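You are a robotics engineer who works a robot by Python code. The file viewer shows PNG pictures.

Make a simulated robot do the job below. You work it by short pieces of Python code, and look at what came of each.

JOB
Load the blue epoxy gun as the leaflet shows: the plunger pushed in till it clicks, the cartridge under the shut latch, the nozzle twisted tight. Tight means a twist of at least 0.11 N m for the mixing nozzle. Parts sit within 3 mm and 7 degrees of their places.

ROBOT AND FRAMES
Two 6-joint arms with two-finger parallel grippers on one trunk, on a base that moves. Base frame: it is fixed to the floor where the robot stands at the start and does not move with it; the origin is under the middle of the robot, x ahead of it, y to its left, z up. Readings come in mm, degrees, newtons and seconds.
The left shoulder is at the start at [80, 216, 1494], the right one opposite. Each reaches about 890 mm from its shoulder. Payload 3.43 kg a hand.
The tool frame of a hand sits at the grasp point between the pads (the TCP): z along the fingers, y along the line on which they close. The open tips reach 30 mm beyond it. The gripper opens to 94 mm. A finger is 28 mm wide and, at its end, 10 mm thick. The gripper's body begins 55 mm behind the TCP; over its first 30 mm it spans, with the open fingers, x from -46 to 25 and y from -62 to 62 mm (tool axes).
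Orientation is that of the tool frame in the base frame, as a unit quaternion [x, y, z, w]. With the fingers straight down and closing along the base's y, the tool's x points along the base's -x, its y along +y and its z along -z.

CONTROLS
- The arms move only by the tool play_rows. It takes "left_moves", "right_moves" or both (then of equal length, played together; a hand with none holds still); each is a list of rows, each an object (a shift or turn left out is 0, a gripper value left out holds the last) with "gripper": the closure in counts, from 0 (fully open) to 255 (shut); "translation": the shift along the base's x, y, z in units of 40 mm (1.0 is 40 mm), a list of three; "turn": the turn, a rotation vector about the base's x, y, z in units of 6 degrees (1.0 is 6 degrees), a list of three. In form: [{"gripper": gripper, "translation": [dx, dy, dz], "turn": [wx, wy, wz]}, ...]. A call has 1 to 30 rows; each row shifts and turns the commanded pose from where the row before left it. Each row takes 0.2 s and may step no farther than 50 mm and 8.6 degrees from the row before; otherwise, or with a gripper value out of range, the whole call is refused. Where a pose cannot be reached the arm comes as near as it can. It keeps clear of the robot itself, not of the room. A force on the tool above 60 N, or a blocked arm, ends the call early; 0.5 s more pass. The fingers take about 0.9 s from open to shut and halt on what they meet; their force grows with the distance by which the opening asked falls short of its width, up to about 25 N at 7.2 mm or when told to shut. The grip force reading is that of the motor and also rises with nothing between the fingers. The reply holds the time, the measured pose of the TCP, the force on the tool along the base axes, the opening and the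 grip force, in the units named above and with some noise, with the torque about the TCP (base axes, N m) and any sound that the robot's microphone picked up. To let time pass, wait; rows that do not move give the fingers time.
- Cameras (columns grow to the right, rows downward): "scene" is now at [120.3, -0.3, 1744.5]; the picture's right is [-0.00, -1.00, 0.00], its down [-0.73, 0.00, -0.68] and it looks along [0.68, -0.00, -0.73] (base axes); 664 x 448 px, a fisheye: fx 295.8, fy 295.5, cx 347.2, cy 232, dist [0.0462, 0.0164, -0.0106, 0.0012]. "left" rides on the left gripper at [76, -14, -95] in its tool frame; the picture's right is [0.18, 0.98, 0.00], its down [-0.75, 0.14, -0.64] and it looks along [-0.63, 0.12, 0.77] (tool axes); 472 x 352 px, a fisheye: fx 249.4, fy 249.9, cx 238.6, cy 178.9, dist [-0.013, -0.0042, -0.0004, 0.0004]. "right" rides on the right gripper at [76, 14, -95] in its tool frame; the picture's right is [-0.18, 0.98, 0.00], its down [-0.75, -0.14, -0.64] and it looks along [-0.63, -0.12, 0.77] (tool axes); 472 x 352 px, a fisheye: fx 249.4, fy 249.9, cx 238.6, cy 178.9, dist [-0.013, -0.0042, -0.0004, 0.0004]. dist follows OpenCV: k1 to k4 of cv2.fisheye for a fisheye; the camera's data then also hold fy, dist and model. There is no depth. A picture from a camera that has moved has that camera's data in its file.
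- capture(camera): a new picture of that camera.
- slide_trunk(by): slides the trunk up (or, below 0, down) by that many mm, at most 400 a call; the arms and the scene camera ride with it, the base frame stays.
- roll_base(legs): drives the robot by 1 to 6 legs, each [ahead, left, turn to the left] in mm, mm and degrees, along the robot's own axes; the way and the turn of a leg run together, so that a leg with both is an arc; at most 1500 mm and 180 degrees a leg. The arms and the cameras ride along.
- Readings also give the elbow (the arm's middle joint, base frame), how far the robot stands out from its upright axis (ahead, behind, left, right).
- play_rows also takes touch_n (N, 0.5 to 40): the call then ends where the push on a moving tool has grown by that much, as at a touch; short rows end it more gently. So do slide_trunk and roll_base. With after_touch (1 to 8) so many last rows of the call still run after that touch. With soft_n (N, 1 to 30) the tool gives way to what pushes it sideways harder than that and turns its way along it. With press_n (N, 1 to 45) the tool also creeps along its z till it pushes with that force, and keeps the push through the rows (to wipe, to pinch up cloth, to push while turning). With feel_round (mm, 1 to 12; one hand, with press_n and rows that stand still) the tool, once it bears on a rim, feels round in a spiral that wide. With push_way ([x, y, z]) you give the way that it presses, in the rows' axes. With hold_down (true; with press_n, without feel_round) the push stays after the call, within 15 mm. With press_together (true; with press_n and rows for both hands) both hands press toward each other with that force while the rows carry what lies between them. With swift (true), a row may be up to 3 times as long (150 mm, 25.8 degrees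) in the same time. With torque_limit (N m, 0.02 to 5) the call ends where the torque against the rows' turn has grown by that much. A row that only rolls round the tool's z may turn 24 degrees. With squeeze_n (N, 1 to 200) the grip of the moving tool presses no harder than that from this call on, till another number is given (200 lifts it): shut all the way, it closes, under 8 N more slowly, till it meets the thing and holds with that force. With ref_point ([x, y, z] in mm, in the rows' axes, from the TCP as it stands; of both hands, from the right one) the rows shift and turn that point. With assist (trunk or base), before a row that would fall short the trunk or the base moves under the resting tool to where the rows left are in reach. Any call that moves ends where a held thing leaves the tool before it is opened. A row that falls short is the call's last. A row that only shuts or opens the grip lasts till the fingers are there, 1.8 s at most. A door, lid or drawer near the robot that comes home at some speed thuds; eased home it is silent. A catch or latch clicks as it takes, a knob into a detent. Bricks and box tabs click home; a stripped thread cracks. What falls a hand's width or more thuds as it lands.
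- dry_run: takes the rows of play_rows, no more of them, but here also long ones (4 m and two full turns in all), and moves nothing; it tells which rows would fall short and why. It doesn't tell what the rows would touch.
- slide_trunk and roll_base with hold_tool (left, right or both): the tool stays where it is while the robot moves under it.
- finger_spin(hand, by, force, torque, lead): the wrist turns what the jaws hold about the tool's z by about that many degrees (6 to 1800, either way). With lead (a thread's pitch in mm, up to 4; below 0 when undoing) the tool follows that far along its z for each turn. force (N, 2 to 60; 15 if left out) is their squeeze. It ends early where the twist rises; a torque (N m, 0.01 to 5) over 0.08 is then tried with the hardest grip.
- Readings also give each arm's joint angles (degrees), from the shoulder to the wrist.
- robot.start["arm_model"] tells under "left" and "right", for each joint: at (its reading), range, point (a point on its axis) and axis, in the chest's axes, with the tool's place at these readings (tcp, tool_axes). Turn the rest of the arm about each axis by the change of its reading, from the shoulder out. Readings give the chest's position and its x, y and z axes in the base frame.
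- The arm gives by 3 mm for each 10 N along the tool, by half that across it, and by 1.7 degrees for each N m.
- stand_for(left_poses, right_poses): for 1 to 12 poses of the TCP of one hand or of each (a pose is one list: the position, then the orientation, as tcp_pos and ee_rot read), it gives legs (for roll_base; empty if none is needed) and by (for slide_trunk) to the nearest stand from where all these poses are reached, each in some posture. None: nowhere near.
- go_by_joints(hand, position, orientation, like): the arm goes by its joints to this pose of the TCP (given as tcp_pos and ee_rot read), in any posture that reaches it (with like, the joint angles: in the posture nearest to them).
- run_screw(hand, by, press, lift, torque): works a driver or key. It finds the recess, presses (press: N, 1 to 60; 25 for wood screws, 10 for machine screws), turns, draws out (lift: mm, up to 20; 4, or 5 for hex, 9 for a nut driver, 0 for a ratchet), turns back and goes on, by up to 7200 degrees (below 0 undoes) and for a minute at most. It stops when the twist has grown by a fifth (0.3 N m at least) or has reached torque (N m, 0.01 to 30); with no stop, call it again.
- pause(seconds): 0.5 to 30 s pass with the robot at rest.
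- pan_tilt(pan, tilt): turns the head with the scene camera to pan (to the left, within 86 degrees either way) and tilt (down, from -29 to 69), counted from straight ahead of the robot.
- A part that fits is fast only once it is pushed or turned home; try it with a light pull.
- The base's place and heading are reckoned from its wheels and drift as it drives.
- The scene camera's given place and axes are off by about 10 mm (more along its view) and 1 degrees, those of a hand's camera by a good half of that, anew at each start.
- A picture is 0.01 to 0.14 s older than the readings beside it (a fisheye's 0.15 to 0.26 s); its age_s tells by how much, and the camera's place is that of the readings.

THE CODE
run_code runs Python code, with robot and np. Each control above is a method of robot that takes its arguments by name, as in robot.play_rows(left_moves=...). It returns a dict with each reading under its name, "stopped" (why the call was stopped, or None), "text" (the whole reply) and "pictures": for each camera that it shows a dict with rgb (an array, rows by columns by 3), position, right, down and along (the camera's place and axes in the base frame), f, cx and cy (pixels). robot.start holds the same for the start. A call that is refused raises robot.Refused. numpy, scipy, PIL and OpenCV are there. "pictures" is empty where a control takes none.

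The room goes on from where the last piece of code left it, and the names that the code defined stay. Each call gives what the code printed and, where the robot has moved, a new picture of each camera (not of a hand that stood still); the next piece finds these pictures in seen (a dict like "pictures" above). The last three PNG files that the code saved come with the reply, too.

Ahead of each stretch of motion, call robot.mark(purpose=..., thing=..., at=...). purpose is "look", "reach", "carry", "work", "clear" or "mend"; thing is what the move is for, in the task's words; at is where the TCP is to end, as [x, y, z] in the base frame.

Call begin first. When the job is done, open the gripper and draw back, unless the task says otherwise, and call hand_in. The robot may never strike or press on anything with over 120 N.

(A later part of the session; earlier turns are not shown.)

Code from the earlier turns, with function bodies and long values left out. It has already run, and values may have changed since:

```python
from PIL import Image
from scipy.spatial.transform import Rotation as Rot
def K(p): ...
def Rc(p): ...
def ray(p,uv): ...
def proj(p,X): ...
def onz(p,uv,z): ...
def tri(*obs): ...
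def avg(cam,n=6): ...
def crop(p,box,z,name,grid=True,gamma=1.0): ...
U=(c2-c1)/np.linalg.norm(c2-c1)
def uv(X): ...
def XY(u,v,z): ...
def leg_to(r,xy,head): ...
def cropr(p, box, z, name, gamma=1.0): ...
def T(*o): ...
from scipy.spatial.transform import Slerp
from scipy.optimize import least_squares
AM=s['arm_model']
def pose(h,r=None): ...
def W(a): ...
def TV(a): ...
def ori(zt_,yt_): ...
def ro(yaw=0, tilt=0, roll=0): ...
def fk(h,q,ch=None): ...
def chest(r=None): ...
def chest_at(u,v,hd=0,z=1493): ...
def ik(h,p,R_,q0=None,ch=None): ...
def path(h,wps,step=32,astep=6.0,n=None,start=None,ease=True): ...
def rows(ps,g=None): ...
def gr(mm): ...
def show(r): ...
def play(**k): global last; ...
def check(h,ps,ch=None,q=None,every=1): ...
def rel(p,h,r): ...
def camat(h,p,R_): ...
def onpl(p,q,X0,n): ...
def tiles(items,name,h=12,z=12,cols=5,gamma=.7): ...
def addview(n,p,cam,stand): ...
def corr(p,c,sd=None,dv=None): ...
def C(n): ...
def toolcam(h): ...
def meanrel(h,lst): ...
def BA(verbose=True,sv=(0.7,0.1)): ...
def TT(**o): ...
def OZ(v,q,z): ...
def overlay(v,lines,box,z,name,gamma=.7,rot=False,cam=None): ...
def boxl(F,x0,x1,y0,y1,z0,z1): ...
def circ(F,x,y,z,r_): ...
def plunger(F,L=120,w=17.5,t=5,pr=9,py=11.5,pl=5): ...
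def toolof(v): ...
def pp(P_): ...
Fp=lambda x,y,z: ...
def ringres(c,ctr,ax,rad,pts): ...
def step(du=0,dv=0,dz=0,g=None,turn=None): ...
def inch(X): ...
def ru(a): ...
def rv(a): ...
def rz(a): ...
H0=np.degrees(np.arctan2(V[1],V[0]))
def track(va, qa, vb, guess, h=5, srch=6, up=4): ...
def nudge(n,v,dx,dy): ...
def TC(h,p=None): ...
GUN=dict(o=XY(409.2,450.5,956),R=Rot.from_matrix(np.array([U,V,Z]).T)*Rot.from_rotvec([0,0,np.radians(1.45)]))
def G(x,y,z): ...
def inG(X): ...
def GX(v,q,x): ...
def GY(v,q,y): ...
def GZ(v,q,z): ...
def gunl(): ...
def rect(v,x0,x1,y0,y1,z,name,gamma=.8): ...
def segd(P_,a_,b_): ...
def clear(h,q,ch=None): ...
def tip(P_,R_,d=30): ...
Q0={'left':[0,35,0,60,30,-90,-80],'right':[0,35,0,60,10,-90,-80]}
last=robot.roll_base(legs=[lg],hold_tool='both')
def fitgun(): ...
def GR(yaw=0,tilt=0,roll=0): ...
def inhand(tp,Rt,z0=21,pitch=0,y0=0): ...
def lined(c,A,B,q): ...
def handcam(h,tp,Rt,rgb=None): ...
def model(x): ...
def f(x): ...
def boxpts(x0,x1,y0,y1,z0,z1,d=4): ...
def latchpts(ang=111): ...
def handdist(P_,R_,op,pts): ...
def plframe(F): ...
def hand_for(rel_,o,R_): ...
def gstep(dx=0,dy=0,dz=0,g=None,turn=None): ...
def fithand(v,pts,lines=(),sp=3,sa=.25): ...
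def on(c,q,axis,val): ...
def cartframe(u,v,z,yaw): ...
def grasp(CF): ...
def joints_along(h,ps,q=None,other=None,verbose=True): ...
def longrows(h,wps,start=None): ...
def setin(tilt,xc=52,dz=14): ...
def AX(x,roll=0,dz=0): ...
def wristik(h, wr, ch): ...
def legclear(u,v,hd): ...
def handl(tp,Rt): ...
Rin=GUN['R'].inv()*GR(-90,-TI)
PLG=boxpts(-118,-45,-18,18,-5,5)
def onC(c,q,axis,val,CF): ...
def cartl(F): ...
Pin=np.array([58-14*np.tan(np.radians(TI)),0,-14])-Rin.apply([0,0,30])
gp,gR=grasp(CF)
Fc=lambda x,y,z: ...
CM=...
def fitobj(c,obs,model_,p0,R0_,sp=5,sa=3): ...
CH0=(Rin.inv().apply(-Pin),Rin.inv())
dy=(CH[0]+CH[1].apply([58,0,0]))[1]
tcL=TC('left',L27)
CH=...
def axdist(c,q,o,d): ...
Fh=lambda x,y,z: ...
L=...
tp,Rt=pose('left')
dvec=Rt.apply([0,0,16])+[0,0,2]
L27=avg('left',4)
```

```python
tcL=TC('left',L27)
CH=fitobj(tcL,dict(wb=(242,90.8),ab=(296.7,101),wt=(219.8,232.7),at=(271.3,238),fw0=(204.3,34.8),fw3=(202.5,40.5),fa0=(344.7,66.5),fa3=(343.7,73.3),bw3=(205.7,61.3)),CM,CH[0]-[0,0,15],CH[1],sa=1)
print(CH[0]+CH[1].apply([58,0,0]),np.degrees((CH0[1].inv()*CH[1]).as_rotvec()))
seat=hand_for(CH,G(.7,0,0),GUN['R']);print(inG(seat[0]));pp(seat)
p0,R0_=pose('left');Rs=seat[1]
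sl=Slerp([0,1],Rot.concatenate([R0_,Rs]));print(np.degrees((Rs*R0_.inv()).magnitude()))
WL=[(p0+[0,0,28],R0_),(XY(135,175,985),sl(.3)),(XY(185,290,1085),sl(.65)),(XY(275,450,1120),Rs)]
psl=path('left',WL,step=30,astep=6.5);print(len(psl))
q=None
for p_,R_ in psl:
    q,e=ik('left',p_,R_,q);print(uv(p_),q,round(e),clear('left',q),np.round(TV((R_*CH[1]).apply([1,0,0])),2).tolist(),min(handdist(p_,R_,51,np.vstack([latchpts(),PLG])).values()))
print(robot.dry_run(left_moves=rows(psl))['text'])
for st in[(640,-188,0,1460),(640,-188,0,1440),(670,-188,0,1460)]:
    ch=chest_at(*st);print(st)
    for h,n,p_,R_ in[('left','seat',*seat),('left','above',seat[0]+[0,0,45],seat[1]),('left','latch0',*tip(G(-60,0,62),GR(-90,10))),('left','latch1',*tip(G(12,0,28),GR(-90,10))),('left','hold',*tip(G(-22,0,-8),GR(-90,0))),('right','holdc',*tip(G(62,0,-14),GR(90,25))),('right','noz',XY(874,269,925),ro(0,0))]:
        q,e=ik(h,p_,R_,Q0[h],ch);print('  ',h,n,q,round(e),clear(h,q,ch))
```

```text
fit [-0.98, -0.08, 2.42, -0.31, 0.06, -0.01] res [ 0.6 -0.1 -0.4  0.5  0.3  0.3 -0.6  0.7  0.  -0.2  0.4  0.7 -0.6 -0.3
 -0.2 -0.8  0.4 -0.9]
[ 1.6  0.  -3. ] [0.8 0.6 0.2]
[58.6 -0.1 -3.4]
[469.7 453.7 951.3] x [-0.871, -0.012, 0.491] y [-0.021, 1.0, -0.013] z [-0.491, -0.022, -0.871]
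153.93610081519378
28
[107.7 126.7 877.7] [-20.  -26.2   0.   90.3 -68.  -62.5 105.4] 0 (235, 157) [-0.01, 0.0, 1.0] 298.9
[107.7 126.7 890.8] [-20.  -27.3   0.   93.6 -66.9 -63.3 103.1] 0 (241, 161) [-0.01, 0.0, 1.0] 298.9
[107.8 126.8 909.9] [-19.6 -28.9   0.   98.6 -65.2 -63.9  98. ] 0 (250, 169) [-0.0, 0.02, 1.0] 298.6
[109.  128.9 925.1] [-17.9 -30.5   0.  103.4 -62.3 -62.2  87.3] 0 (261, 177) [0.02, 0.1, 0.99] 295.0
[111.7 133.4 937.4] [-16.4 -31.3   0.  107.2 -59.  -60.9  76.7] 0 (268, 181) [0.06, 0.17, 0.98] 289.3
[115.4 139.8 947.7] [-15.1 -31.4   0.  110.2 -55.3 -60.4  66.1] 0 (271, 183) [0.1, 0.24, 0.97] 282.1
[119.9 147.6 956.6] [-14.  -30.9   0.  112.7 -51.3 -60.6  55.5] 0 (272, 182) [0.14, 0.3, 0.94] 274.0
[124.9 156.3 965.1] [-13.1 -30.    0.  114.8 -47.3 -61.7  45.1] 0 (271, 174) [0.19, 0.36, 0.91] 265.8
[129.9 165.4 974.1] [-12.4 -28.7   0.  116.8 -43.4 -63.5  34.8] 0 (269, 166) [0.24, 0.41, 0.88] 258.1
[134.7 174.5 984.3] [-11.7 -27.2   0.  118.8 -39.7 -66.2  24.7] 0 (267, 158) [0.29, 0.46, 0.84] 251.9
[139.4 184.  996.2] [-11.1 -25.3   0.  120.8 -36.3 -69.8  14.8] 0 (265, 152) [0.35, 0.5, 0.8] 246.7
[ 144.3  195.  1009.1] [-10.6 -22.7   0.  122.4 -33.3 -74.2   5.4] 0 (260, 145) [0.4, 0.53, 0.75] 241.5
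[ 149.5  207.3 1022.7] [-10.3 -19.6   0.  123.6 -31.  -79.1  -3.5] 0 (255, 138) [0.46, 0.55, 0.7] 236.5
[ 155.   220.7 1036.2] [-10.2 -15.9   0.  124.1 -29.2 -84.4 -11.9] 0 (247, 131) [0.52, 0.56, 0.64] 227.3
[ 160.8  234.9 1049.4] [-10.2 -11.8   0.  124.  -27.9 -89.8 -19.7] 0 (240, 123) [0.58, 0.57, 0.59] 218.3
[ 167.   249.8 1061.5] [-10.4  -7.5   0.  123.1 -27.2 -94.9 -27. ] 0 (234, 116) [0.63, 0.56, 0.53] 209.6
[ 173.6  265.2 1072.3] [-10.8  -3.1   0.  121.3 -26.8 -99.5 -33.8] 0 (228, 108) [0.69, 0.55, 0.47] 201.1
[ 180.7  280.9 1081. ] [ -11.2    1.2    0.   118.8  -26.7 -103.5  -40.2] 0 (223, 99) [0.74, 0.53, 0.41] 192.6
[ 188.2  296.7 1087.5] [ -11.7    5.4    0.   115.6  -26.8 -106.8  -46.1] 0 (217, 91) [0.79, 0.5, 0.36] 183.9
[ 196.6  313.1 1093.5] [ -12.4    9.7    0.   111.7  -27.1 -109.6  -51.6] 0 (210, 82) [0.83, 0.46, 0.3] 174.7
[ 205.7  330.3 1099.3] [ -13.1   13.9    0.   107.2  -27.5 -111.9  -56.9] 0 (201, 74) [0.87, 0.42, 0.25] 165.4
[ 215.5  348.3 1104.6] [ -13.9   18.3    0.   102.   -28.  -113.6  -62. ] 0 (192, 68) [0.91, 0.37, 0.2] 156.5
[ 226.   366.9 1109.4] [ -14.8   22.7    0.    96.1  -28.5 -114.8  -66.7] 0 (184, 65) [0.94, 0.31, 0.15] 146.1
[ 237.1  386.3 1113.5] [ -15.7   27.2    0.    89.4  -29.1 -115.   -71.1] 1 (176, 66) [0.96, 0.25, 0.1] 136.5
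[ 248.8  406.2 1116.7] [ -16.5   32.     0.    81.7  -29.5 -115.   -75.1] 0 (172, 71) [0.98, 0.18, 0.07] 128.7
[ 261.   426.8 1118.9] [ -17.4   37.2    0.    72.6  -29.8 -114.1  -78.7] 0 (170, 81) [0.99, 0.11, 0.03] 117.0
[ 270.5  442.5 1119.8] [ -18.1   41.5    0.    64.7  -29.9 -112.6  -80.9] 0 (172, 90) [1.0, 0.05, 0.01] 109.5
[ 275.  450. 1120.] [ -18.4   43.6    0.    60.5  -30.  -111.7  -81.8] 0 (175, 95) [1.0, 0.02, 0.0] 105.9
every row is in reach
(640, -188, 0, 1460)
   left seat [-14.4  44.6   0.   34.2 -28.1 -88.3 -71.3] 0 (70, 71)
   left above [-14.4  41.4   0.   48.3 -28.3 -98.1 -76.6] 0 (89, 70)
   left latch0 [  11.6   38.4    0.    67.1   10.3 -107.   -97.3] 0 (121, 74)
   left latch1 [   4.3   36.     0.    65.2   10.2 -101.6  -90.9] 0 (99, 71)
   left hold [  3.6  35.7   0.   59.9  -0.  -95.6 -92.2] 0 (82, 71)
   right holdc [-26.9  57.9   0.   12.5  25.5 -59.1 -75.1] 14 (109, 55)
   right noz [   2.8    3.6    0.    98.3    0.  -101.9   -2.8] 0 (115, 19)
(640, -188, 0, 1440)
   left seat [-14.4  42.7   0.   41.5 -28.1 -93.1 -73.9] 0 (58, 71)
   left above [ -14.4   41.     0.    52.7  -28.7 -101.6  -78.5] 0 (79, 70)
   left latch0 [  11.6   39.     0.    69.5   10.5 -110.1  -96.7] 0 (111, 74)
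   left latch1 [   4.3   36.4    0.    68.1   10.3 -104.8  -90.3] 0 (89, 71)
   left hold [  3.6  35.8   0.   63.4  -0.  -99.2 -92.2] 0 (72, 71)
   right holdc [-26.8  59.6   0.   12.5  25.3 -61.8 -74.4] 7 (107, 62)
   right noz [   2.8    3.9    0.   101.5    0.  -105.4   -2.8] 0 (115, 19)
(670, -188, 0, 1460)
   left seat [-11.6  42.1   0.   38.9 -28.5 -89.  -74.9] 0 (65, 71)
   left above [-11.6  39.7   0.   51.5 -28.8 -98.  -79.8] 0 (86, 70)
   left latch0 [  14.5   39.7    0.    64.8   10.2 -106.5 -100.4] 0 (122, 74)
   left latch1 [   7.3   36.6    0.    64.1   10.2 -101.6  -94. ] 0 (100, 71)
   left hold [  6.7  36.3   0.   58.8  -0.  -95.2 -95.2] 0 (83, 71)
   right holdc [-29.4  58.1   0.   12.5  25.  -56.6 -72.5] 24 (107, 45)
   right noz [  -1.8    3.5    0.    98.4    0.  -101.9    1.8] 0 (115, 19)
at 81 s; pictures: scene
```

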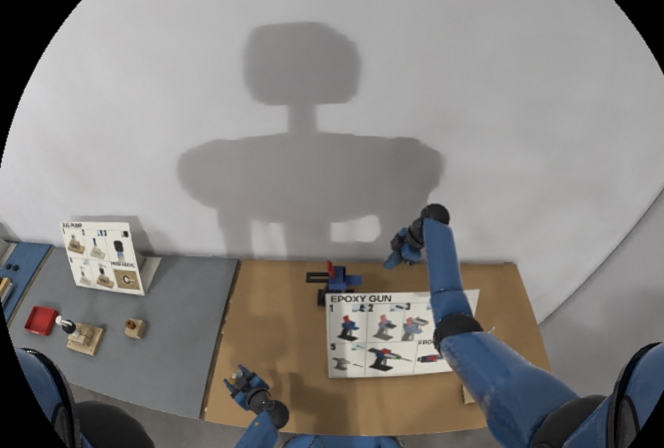

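```python
import inspect
for i,(p,R_) in enumerate(psl): 
    if i%3==0 or i==len(psl)-1: print(i,uv(p),np.round(W_inv(R_.apply([0,0,1])),2) if 'W_inv' in globals() else np.round(TV(R_.apply([0,0,1])),2))
print([(uv(w[0])) for w in WL])
s=avg('scene',2);l=avg('left',2);r_=avg('right',2)
Image.fromarray(s['rgb']).resize((1328,896),Image.BICUBIC).save('s.png')
Image.fromarray(l['rgb']).resize((944,704),Image.BICUBIC).save('l.png')
Image.fromarray(r_['rgb']).resize((944,704),Image.BICUBIC).save('r.png')
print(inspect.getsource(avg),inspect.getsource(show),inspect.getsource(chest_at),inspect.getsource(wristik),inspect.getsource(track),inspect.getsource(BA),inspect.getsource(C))
```

```text
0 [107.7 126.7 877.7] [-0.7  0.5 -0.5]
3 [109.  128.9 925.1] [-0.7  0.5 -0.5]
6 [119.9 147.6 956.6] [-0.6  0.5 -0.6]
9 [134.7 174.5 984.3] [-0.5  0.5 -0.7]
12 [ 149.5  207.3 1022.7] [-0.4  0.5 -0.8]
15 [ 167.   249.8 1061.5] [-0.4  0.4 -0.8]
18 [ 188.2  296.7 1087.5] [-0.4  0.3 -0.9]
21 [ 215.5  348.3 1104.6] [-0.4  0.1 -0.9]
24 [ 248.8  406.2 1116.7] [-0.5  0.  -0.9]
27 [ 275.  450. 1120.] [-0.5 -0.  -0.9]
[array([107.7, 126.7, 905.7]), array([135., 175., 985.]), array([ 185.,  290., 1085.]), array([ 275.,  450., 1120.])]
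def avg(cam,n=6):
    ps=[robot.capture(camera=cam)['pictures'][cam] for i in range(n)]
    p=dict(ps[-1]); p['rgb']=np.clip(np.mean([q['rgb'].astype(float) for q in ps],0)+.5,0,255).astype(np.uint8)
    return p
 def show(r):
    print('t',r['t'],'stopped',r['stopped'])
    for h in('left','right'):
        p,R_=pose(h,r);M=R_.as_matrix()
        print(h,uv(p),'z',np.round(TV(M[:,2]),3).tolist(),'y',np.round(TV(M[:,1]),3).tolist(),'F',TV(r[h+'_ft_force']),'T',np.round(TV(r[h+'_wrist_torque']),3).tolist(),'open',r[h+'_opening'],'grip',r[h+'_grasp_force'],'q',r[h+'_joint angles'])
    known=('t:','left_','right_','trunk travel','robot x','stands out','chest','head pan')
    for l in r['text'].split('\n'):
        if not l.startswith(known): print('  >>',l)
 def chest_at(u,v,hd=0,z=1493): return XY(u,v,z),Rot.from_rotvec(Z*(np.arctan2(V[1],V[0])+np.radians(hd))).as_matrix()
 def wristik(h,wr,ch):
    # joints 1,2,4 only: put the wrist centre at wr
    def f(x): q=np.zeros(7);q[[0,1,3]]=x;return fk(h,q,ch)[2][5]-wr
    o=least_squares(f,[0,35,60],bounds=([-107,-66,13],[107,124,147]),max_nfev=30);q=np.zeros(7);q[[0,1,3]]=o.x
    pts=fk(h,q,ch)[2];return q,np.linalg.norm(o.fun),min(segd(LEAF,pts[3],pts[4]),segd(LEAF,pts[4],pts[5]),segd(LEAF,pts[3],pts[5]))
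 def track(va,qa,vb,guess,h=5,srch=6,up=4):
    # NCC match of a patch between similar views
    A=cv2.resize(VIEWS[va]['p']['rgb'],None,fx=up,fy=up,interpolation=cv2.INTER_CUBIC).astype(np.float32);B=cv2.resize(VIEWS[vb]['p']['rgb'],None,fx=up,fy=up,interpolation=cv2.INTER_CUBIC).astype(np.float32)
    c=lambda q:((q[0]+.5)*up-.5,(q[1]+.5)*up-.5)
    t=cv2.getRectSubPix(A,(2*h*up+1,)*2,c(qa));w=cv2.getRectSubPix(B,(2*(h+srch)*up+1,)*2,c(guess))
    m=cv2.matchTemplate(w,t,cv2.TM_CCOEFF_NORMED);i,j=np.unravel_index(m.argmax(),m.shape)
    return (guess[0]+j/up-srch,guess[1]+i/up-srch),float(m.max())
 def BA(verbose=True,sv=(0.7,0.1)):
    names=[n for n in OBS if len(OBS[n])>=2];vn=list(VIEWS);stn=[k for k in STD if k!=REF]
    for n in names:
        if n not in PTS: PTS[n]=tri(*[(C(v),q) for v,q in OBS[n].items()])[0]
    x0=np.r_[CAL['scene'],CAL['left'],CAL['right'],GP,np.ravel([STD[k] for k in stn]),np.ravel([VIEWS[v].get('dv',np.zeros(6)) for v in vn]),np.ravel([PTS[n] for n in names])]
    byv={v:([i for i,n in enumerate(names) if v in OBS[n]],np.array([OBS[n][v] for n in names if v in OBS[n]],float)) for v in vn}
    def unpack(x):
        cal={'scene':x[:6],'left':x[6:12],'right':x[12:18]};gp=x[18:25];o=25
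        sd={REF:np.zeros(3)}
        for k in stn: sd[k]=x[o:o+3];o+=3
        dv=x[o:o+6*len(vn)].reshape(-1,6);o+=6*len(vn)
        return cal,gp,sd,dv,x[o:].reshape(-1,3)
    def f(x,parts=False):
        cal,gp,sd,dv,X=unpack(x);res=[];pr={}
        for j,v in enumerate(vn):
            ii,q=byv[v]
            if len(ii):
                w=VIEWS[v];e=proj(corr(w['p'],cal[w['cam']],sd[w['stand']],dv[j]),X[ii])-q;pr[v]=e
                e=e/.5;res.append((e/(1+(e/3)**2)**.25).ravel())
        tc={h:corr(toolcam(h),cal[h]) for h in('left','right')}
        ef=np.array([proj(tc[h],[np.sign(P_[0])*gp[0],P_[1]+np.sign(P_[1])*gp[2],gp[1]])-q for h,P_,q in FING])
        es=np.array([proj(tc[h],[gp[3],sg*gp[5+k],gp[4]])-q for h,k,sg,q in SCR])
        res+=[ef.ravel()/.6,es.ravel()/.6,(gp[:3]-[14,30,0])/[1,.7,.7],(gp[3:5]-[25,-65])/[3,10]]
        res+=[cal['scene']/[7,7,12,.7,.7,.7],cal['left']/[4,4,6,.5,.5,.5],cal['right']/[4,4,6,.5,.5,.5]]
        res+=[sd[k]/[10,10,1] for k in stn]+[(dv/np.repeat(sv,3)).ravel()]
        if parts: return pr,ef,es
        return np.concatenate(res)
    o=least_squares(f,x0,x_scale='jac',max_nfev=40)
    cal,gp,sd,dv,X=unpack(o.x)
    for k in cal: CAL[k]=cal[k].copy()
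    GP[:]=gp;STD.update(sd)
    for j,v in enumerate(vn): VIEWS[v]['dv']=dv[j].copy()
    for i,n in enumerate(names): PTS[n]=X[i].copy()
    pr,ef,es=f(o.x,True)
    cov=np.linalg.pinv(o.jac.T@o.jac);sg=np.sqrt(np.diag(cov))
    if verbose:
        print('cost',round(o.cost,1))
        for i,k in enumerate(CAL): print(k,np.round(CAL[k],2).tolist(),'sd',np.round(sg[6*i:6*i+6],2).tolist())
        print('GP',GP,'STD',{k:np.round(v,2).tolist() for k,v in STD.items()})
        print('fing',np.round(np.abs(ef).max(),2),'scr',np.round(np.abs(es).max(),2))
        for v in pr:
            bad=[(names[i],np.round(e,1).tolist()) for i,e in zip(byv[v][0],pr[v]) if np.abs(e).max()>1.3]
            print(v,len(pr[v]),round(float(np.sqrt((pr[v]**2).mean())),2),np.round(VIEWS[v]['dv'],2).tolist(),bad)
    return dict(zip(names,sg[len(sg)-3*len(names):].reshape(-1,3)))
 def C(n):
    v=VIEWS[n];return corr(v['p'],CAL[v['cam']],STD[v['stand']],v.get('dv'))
at 81 s; pictures: s.png, l.png, r.png
```

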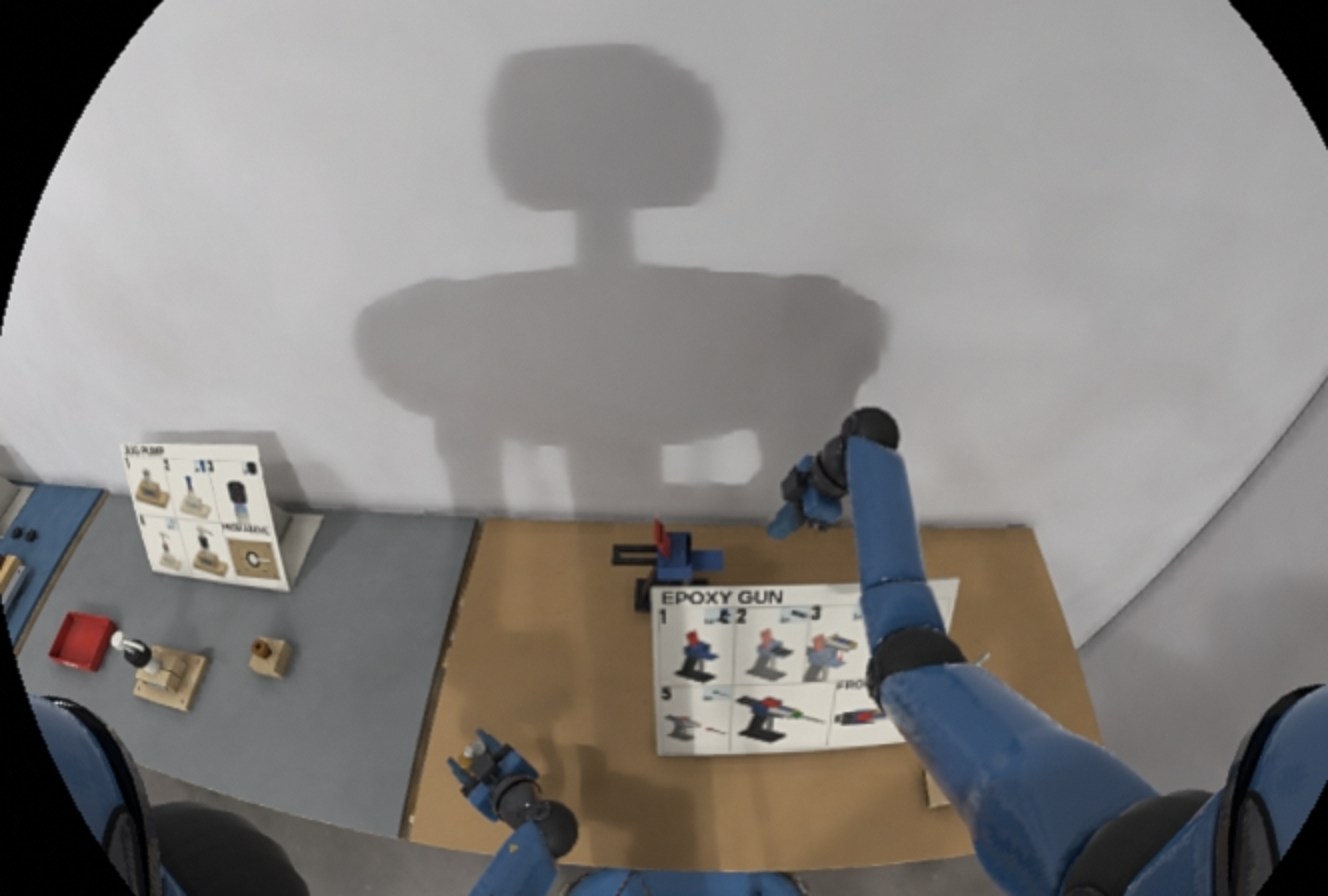

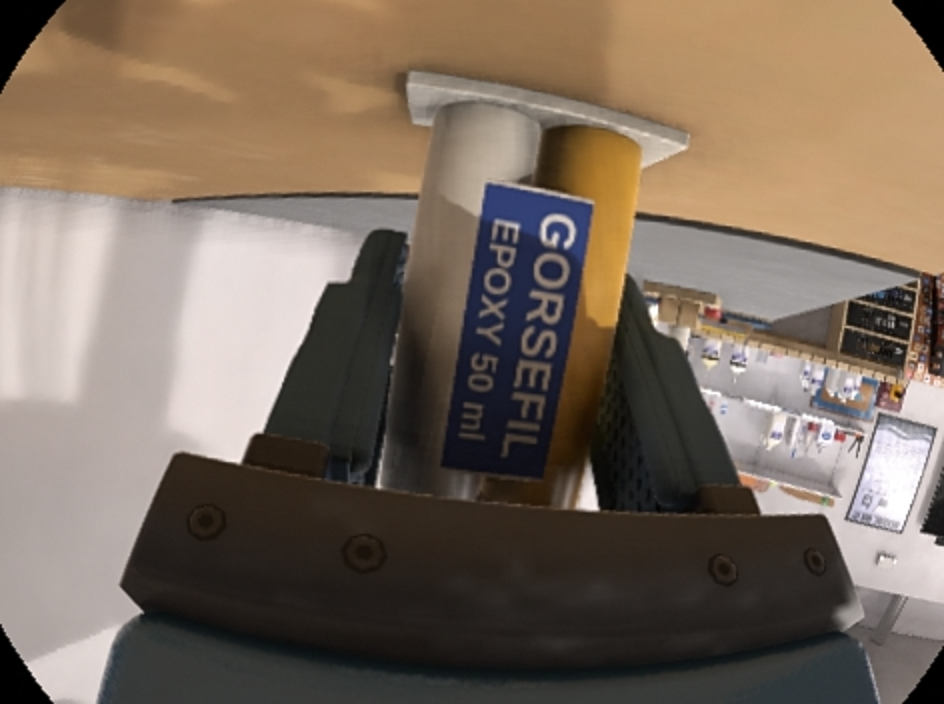

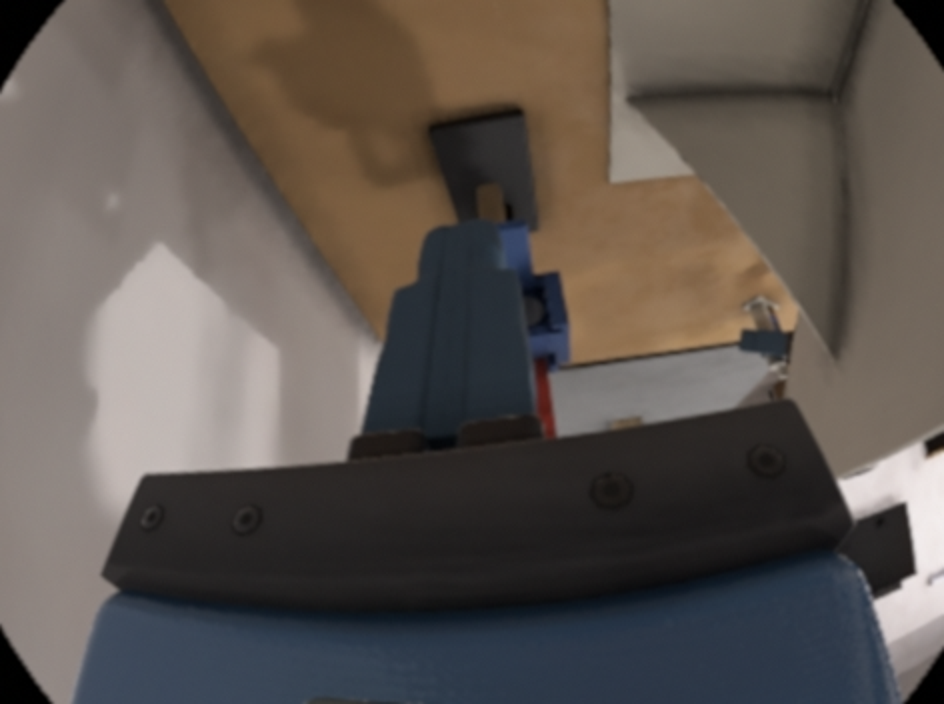

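```python
robot.mark(purpose='carry',thing='cartridge',at=XY(275,450,1120).tolist())
RL=rows(psl)
play(left_moves=RL[:7])
l=avg('left',3);L28=l
tiles_=np.hstack([L27['rgb'],l['rgb']]);Image.fromarray(tiles_).resize((1888,704),Image.BICUBIC).save('l.png')
```

```text
t 82.6 stopped None
left [124.9 158.5 965.7] z [-0.55, 0.533, -0.643] y [-0.829, -0.443, 0.342] F [ 0.8  0.1 -1. ] T [-0.023, 0.022, 0.01] open 51.5 grip 24.2 q [-13.3, -29.7, 0.0, 114.9, -46.9, -62.2, 45.0]
right [ 558.1  454.1 1041.5] z [-0.426, -0.012, -0.905] y [0.027, -1.0, 0.001] F [ 0.4  0.5 -0.2] T [0.013, 0.027, 0.02] open 0.0 grip 19.4 q [2.6, 35.1, 0.0, 63.0, 25.5, -98.5, -88.7]
  >> left joints allow a turn about the tool's z of: [210.0, -120.0]
at 83 s; pictures: scene, left, l.png
```

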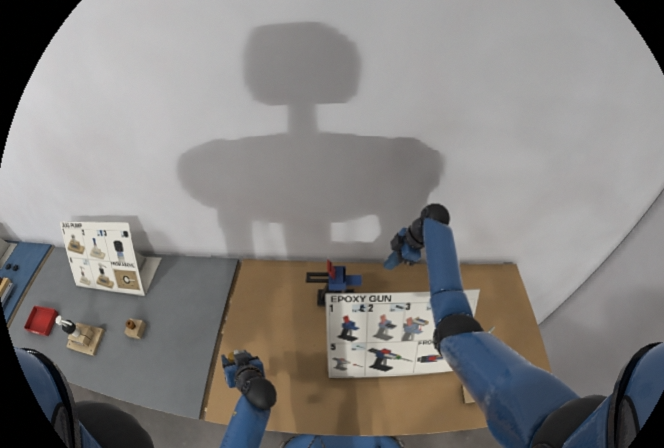

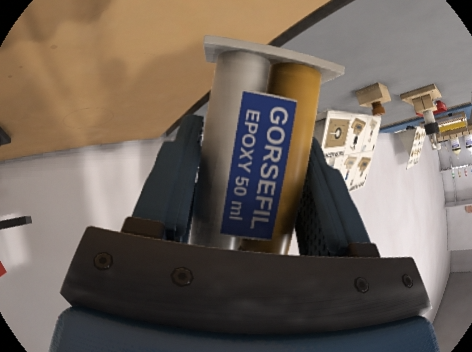

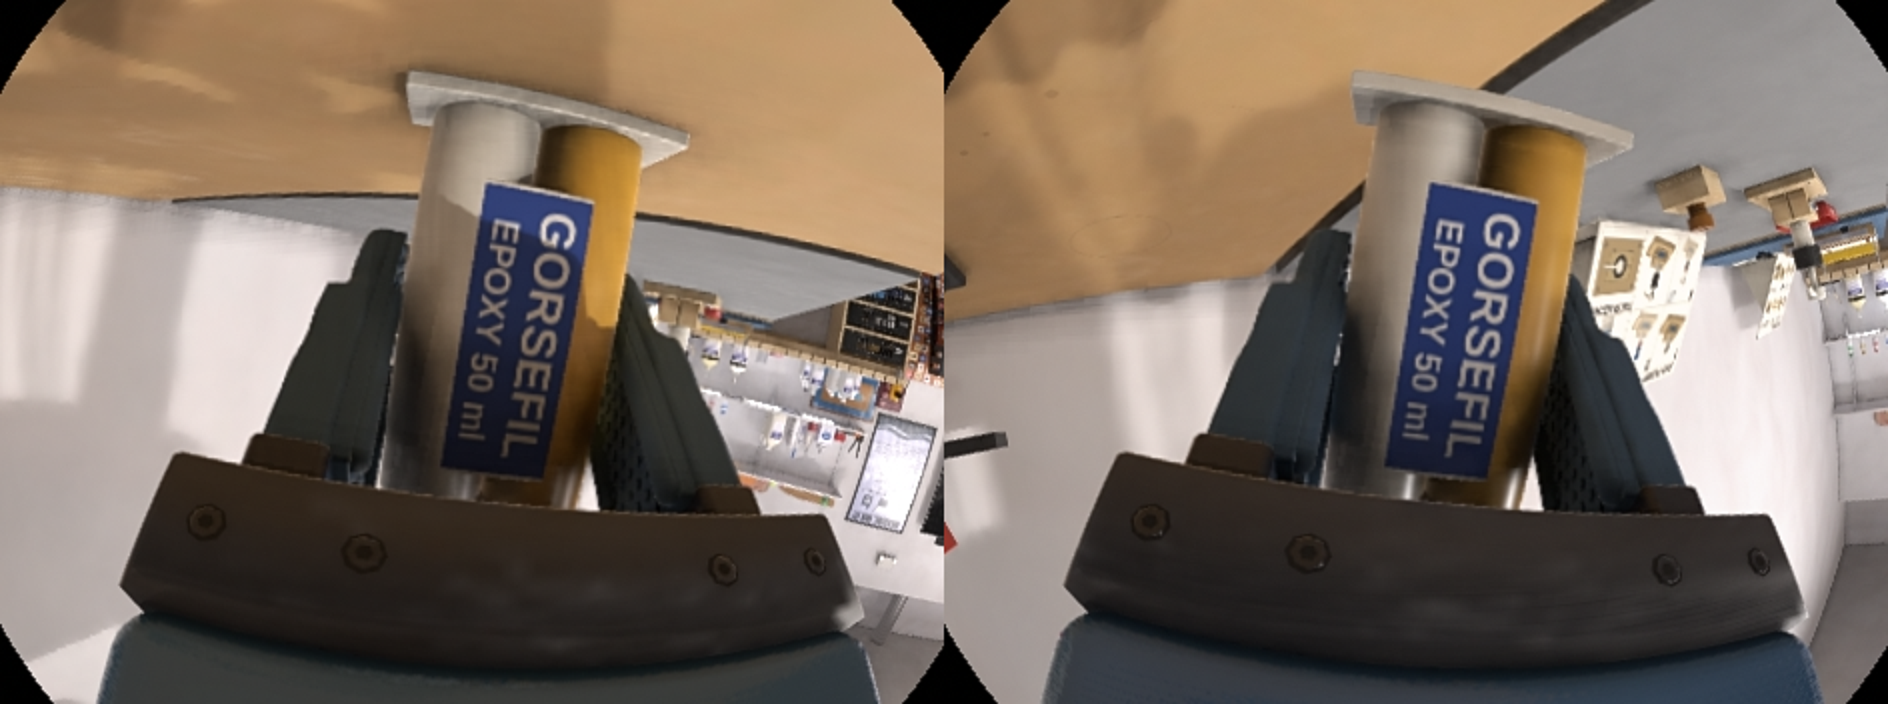

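```python
q=check('left',psl[7:],every=2)
print(AM['left']['range'])
Pl,Rl=psl[-1]
qr=np.array(last['right_joint angles'])
for u,hd,z in[(421.7,1.9,1493),(500,1.3,1493),(570,.6,1493),(640,0,1493),(640,0,1460)]:
    ch=chest_at(u,-188,hd,z)
    print(u,z,'L',uv(fk('left',q,ch)[0]),clear('left',q,ch),'R',uv(fk('right',qr,ch)[0]),clear('right',qr,ch))
print(uv(seat[0]),TV(seat[1].apply([0,0,1])))
```

```text
0 [124.9 156.3 965.1] [-13.2 -30.    0.  114.9 -47.4 -61.7  45.1] 0.0 elb [ 175.9 -260.8 1161.2] wr [ 238.    45.9 1095.7]
2 [134.7 174.5 984.3] [-11.7 -27.2   0.  118.9 -39.7 -66.3  24.7] 0.0 elb [ 182.5 -245.3 1154.3] wr [ 237.7   68.3 1126.3]
4 [ 144.3  195.  1009.1] [-10.7 -22.8   0.  122.5 -33.4 -74.2   5.4] 0.0 elb [ 189.1 -219.1 1144.9] wr [ 238.6   96.3 1162.1]
6 [ 155.   220.7 1036.2] [-10.2 -15.9   0.  124.2 -29.2 -84.5 -11.9] 0.0 elb [ 196.1 -177.6 1134.8] wr [ 242.4  132.1 1199.2]
8 [ 167.   249.8 1061.5] [-10.5  -7.5   0.  123.1 -27.2 -94.9 -27. ] 0.0 elb [ 203.9 -125.1 1129.3] wr [ 249.8  173.8 1233. ]
10 [ 180.7  280.9 1081. ] [ -11.2    1.2    0.   118.9  -26.7 -103.6  -40.2] 0.0 elb [ 212.9  -70.2 1131.9] wr [ 261.2  219.1 1259.1]
12 [ 196.6  313.1 1093.5] [ -12.4    9.6    0.   111.7  -27.1 -109.6  -51.6] 0.0 elb [ 223.5  -18.8 1142.3] wr [ 277.3  266.5 1276.1]
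14 [ 215.5  348.3 1104.6] [ -14.    18.3    0.   102.1  -28.  -113.6  -62. ] 0.0 elb [ 237.    31.  1160.8] wr [ 299.   317.2 1289.2]
16 [ 237.1  386.3 1113.5] [ -15.7   27.1    0.    89.5  -29.1 -115.   -71.1] 1.3 elb [ 253.3   77.9 1187.7] wr [ 325.7  369.6 1296.8]
18 [ 261.   426.8 1118.9] [ -17.4   37.1    0.    72.7  -29.8 -114.2  -78.7] 0.0 elb [ 272.7  124.8 1226.9] wr [ 356.9  424.4 1300.1]
20 [ 275.  450. 1120.] [ -18.4   43.6    0.    60.6  -30.  -111.7  -81.8] 0.0 elb [ 284.8  150.8 1256.5] wr [ 375.6  454.5 1298.6]
[[-107.0, 107.0], [-66.0, 124.0], [0.0, 0.0], [2.0, 147.0], [-164.0, 164.0], [-115.0, 115.0], [-172.0, 172.0]]
421.7 1493 L [ 271.5  449.  1119.9] (175, 95) R [ 554.1  453.9 1040.7] (120, 68)
500 1493 L [ 356.4  450.6 1119.9] (169, 75) R [ 639.1  452.5 1040.7] (120, 63)
570 1493 L [ 434.2  452.3 1119.9] (170, 73) R [ 717.   450.7 1040.7] (122, 58)
640 1493 L [ 511.   453.6 1119.9] (170, 72) R [ 793.6  449.2 1040.7] (150, 58)
640 1460 L [ 511.   453.6 1086.9] (138, 71) R [ 793.6  449.2 1007.7] (125, 55)
[469.7 453.7 951.3] [-0.5 -0.  -0.9]
at 83 s; pictures: none, as the robot has not moved
```

```python
rest=psl[7:];n=len(rest)
rest2=[(p,Rot.from_rotvec(U*np.radians(3.5*np.sin(np.pi*i/(n-1))**2*(1 if i>0 else 0)*(i/(n-1))*1.6))*R_) for i,(p,R_) in enumerate(rest)]
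q=None;mx=0
for p,R_ in rest2:
    q,e=ik('left',p,R_,q);mx=max(mx,abs(q[5]))
print(mx)
RL2=rows(rest2)
print(max(np.linalg.norm(r['turn'])*6 for r in RL2),max(np.linalg.norm(r['translation'])*40 for r in RL2))
if mx<114.5:
    play(left_moves=RL2)
    l=avg('left',3);L29=l
```

```text
114.61771410844877
6.727508030554351 24.0013732189527
at 83 s; pictures: none, as the robot has not moved
```

```python
rest2=[(p,Rot.from_rotvec(U*np.radians(9*np.sin(np.pi*i/(n-1))**2*(i/(n-1))))*R_) for i,(p,R_) in enumerate(rest)]
q=None;qs=[]
for p,R_ in rest2:
    q,e=ik('left',p,R_,q);qs.append(q[5])
print(np.round(qs,1))
RL2=rows(rest2)
if min(qs)>-114.3:
    play(left_moves=RL2)
    l=avg('left',3);L29=l
```

```text
[ -61.7  -63.6  -66.2  -69.5  -73.5  -77.8  -82.4  -86.9  -91.2  -95.3
  -98.9 -102.1 -105.2 -108.  -110.4 -112.4 -113.8 -114.3 -113.8 -112.6
 -111.7]
t 87.1 stopped None
left [ 276.4  451.5 1121.5] z [-0.493, -0.021, -0.87] y [-0.023, 1.0, -0.012] F [ 0.9 -0.6 -0.6] T [0.032, -0.027, 0.01] open 51.5 grip 23.7 q [-18.6, 43.8, 0.0, 60.5, -30.2, -111.9, -81.5]
right [ 558.2  454.3 1041.3] z [-0.426, -0.012, -0.905] y [0.027, -1.0, 0.001] F [-0.6 -0.9  1. ] T [0.031, -0.004, 0.05] open 0.0 grip 19.7 q [2.6, 35.1, 0.0, 63.0, 25.4, -98.4, -88.7]
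  >> left joints allow a turn about the tool's z of: [90.0, -250.0]
at 87 s; pictures: scene, left
```

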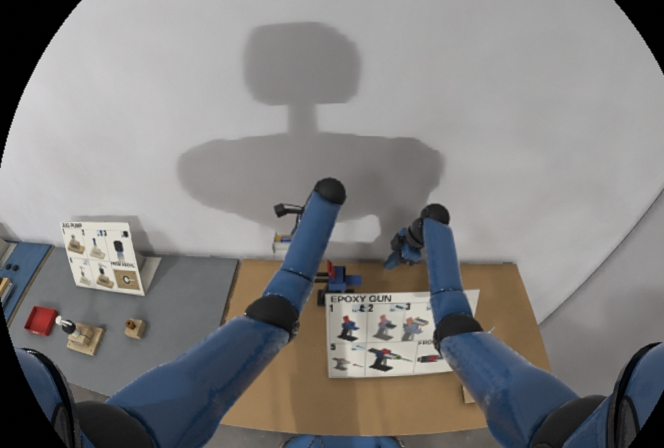

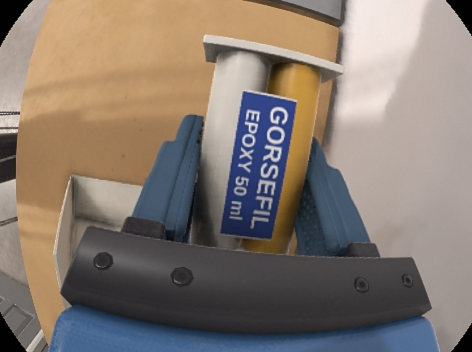

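```python
lg=leg_to(last,XY(640,-188,0),H0+0)
print(lg)
robot.mark(purpose='carry',thing='cartridge',at=XY(511,453,1087).tolist())
last=robot.roll_base(legs=[lg]);show(last)
print(uv(np.r_[last['robot x, y, heading'][:2],0]),last['robot x, y, heading'][2]-H0)
S4=avg('scene',4);L30=avg('left',4);R30=avg('right',4)
Image.fromarray(S4['rgb']).resize((1328,896),Image.BICUBIC).save('s.png')
Image.fromarray(L30['rgb']).resize((944,704),Image.BICUBIC).save('l.png')
Image.fromarray(R30['rgb']).resize((944,704),Image.BICUBIC).save('r.png')
```

```text
[-4.087658397115868, -216.07552816788095, -1.8575190362018397]
t 89.5 stopped None
left [ 508.8  454.4 1121.8] z [-0.495, -0.004, -0.869] y [0.005, 1.0, -0.008] F [0.5 0.1 0.9] T [-0.013, -0.005, 0.01] open 51.5 grip 24.8 q [-18.6, 43.7, 0.0, 60.6, -30.2, -111.9, -81.5]
right [ 790.5  450.5 1041.2] z [-0.428, 0.0, -0.904] y [-0.001, -1.0, 0.0] F [-0.1  0.2  0.4] T [-0.018, 0.054, 0.0] open 0.0 grip 19.2 q [2.6, 35.1, 0.0, 63.0, 25.5, -98.5, -88.7]
[ 636. -189.    0.] 0.2575190362018418
at 89 s; pictures: scene, right, left, s.png, l.png, r.png
```

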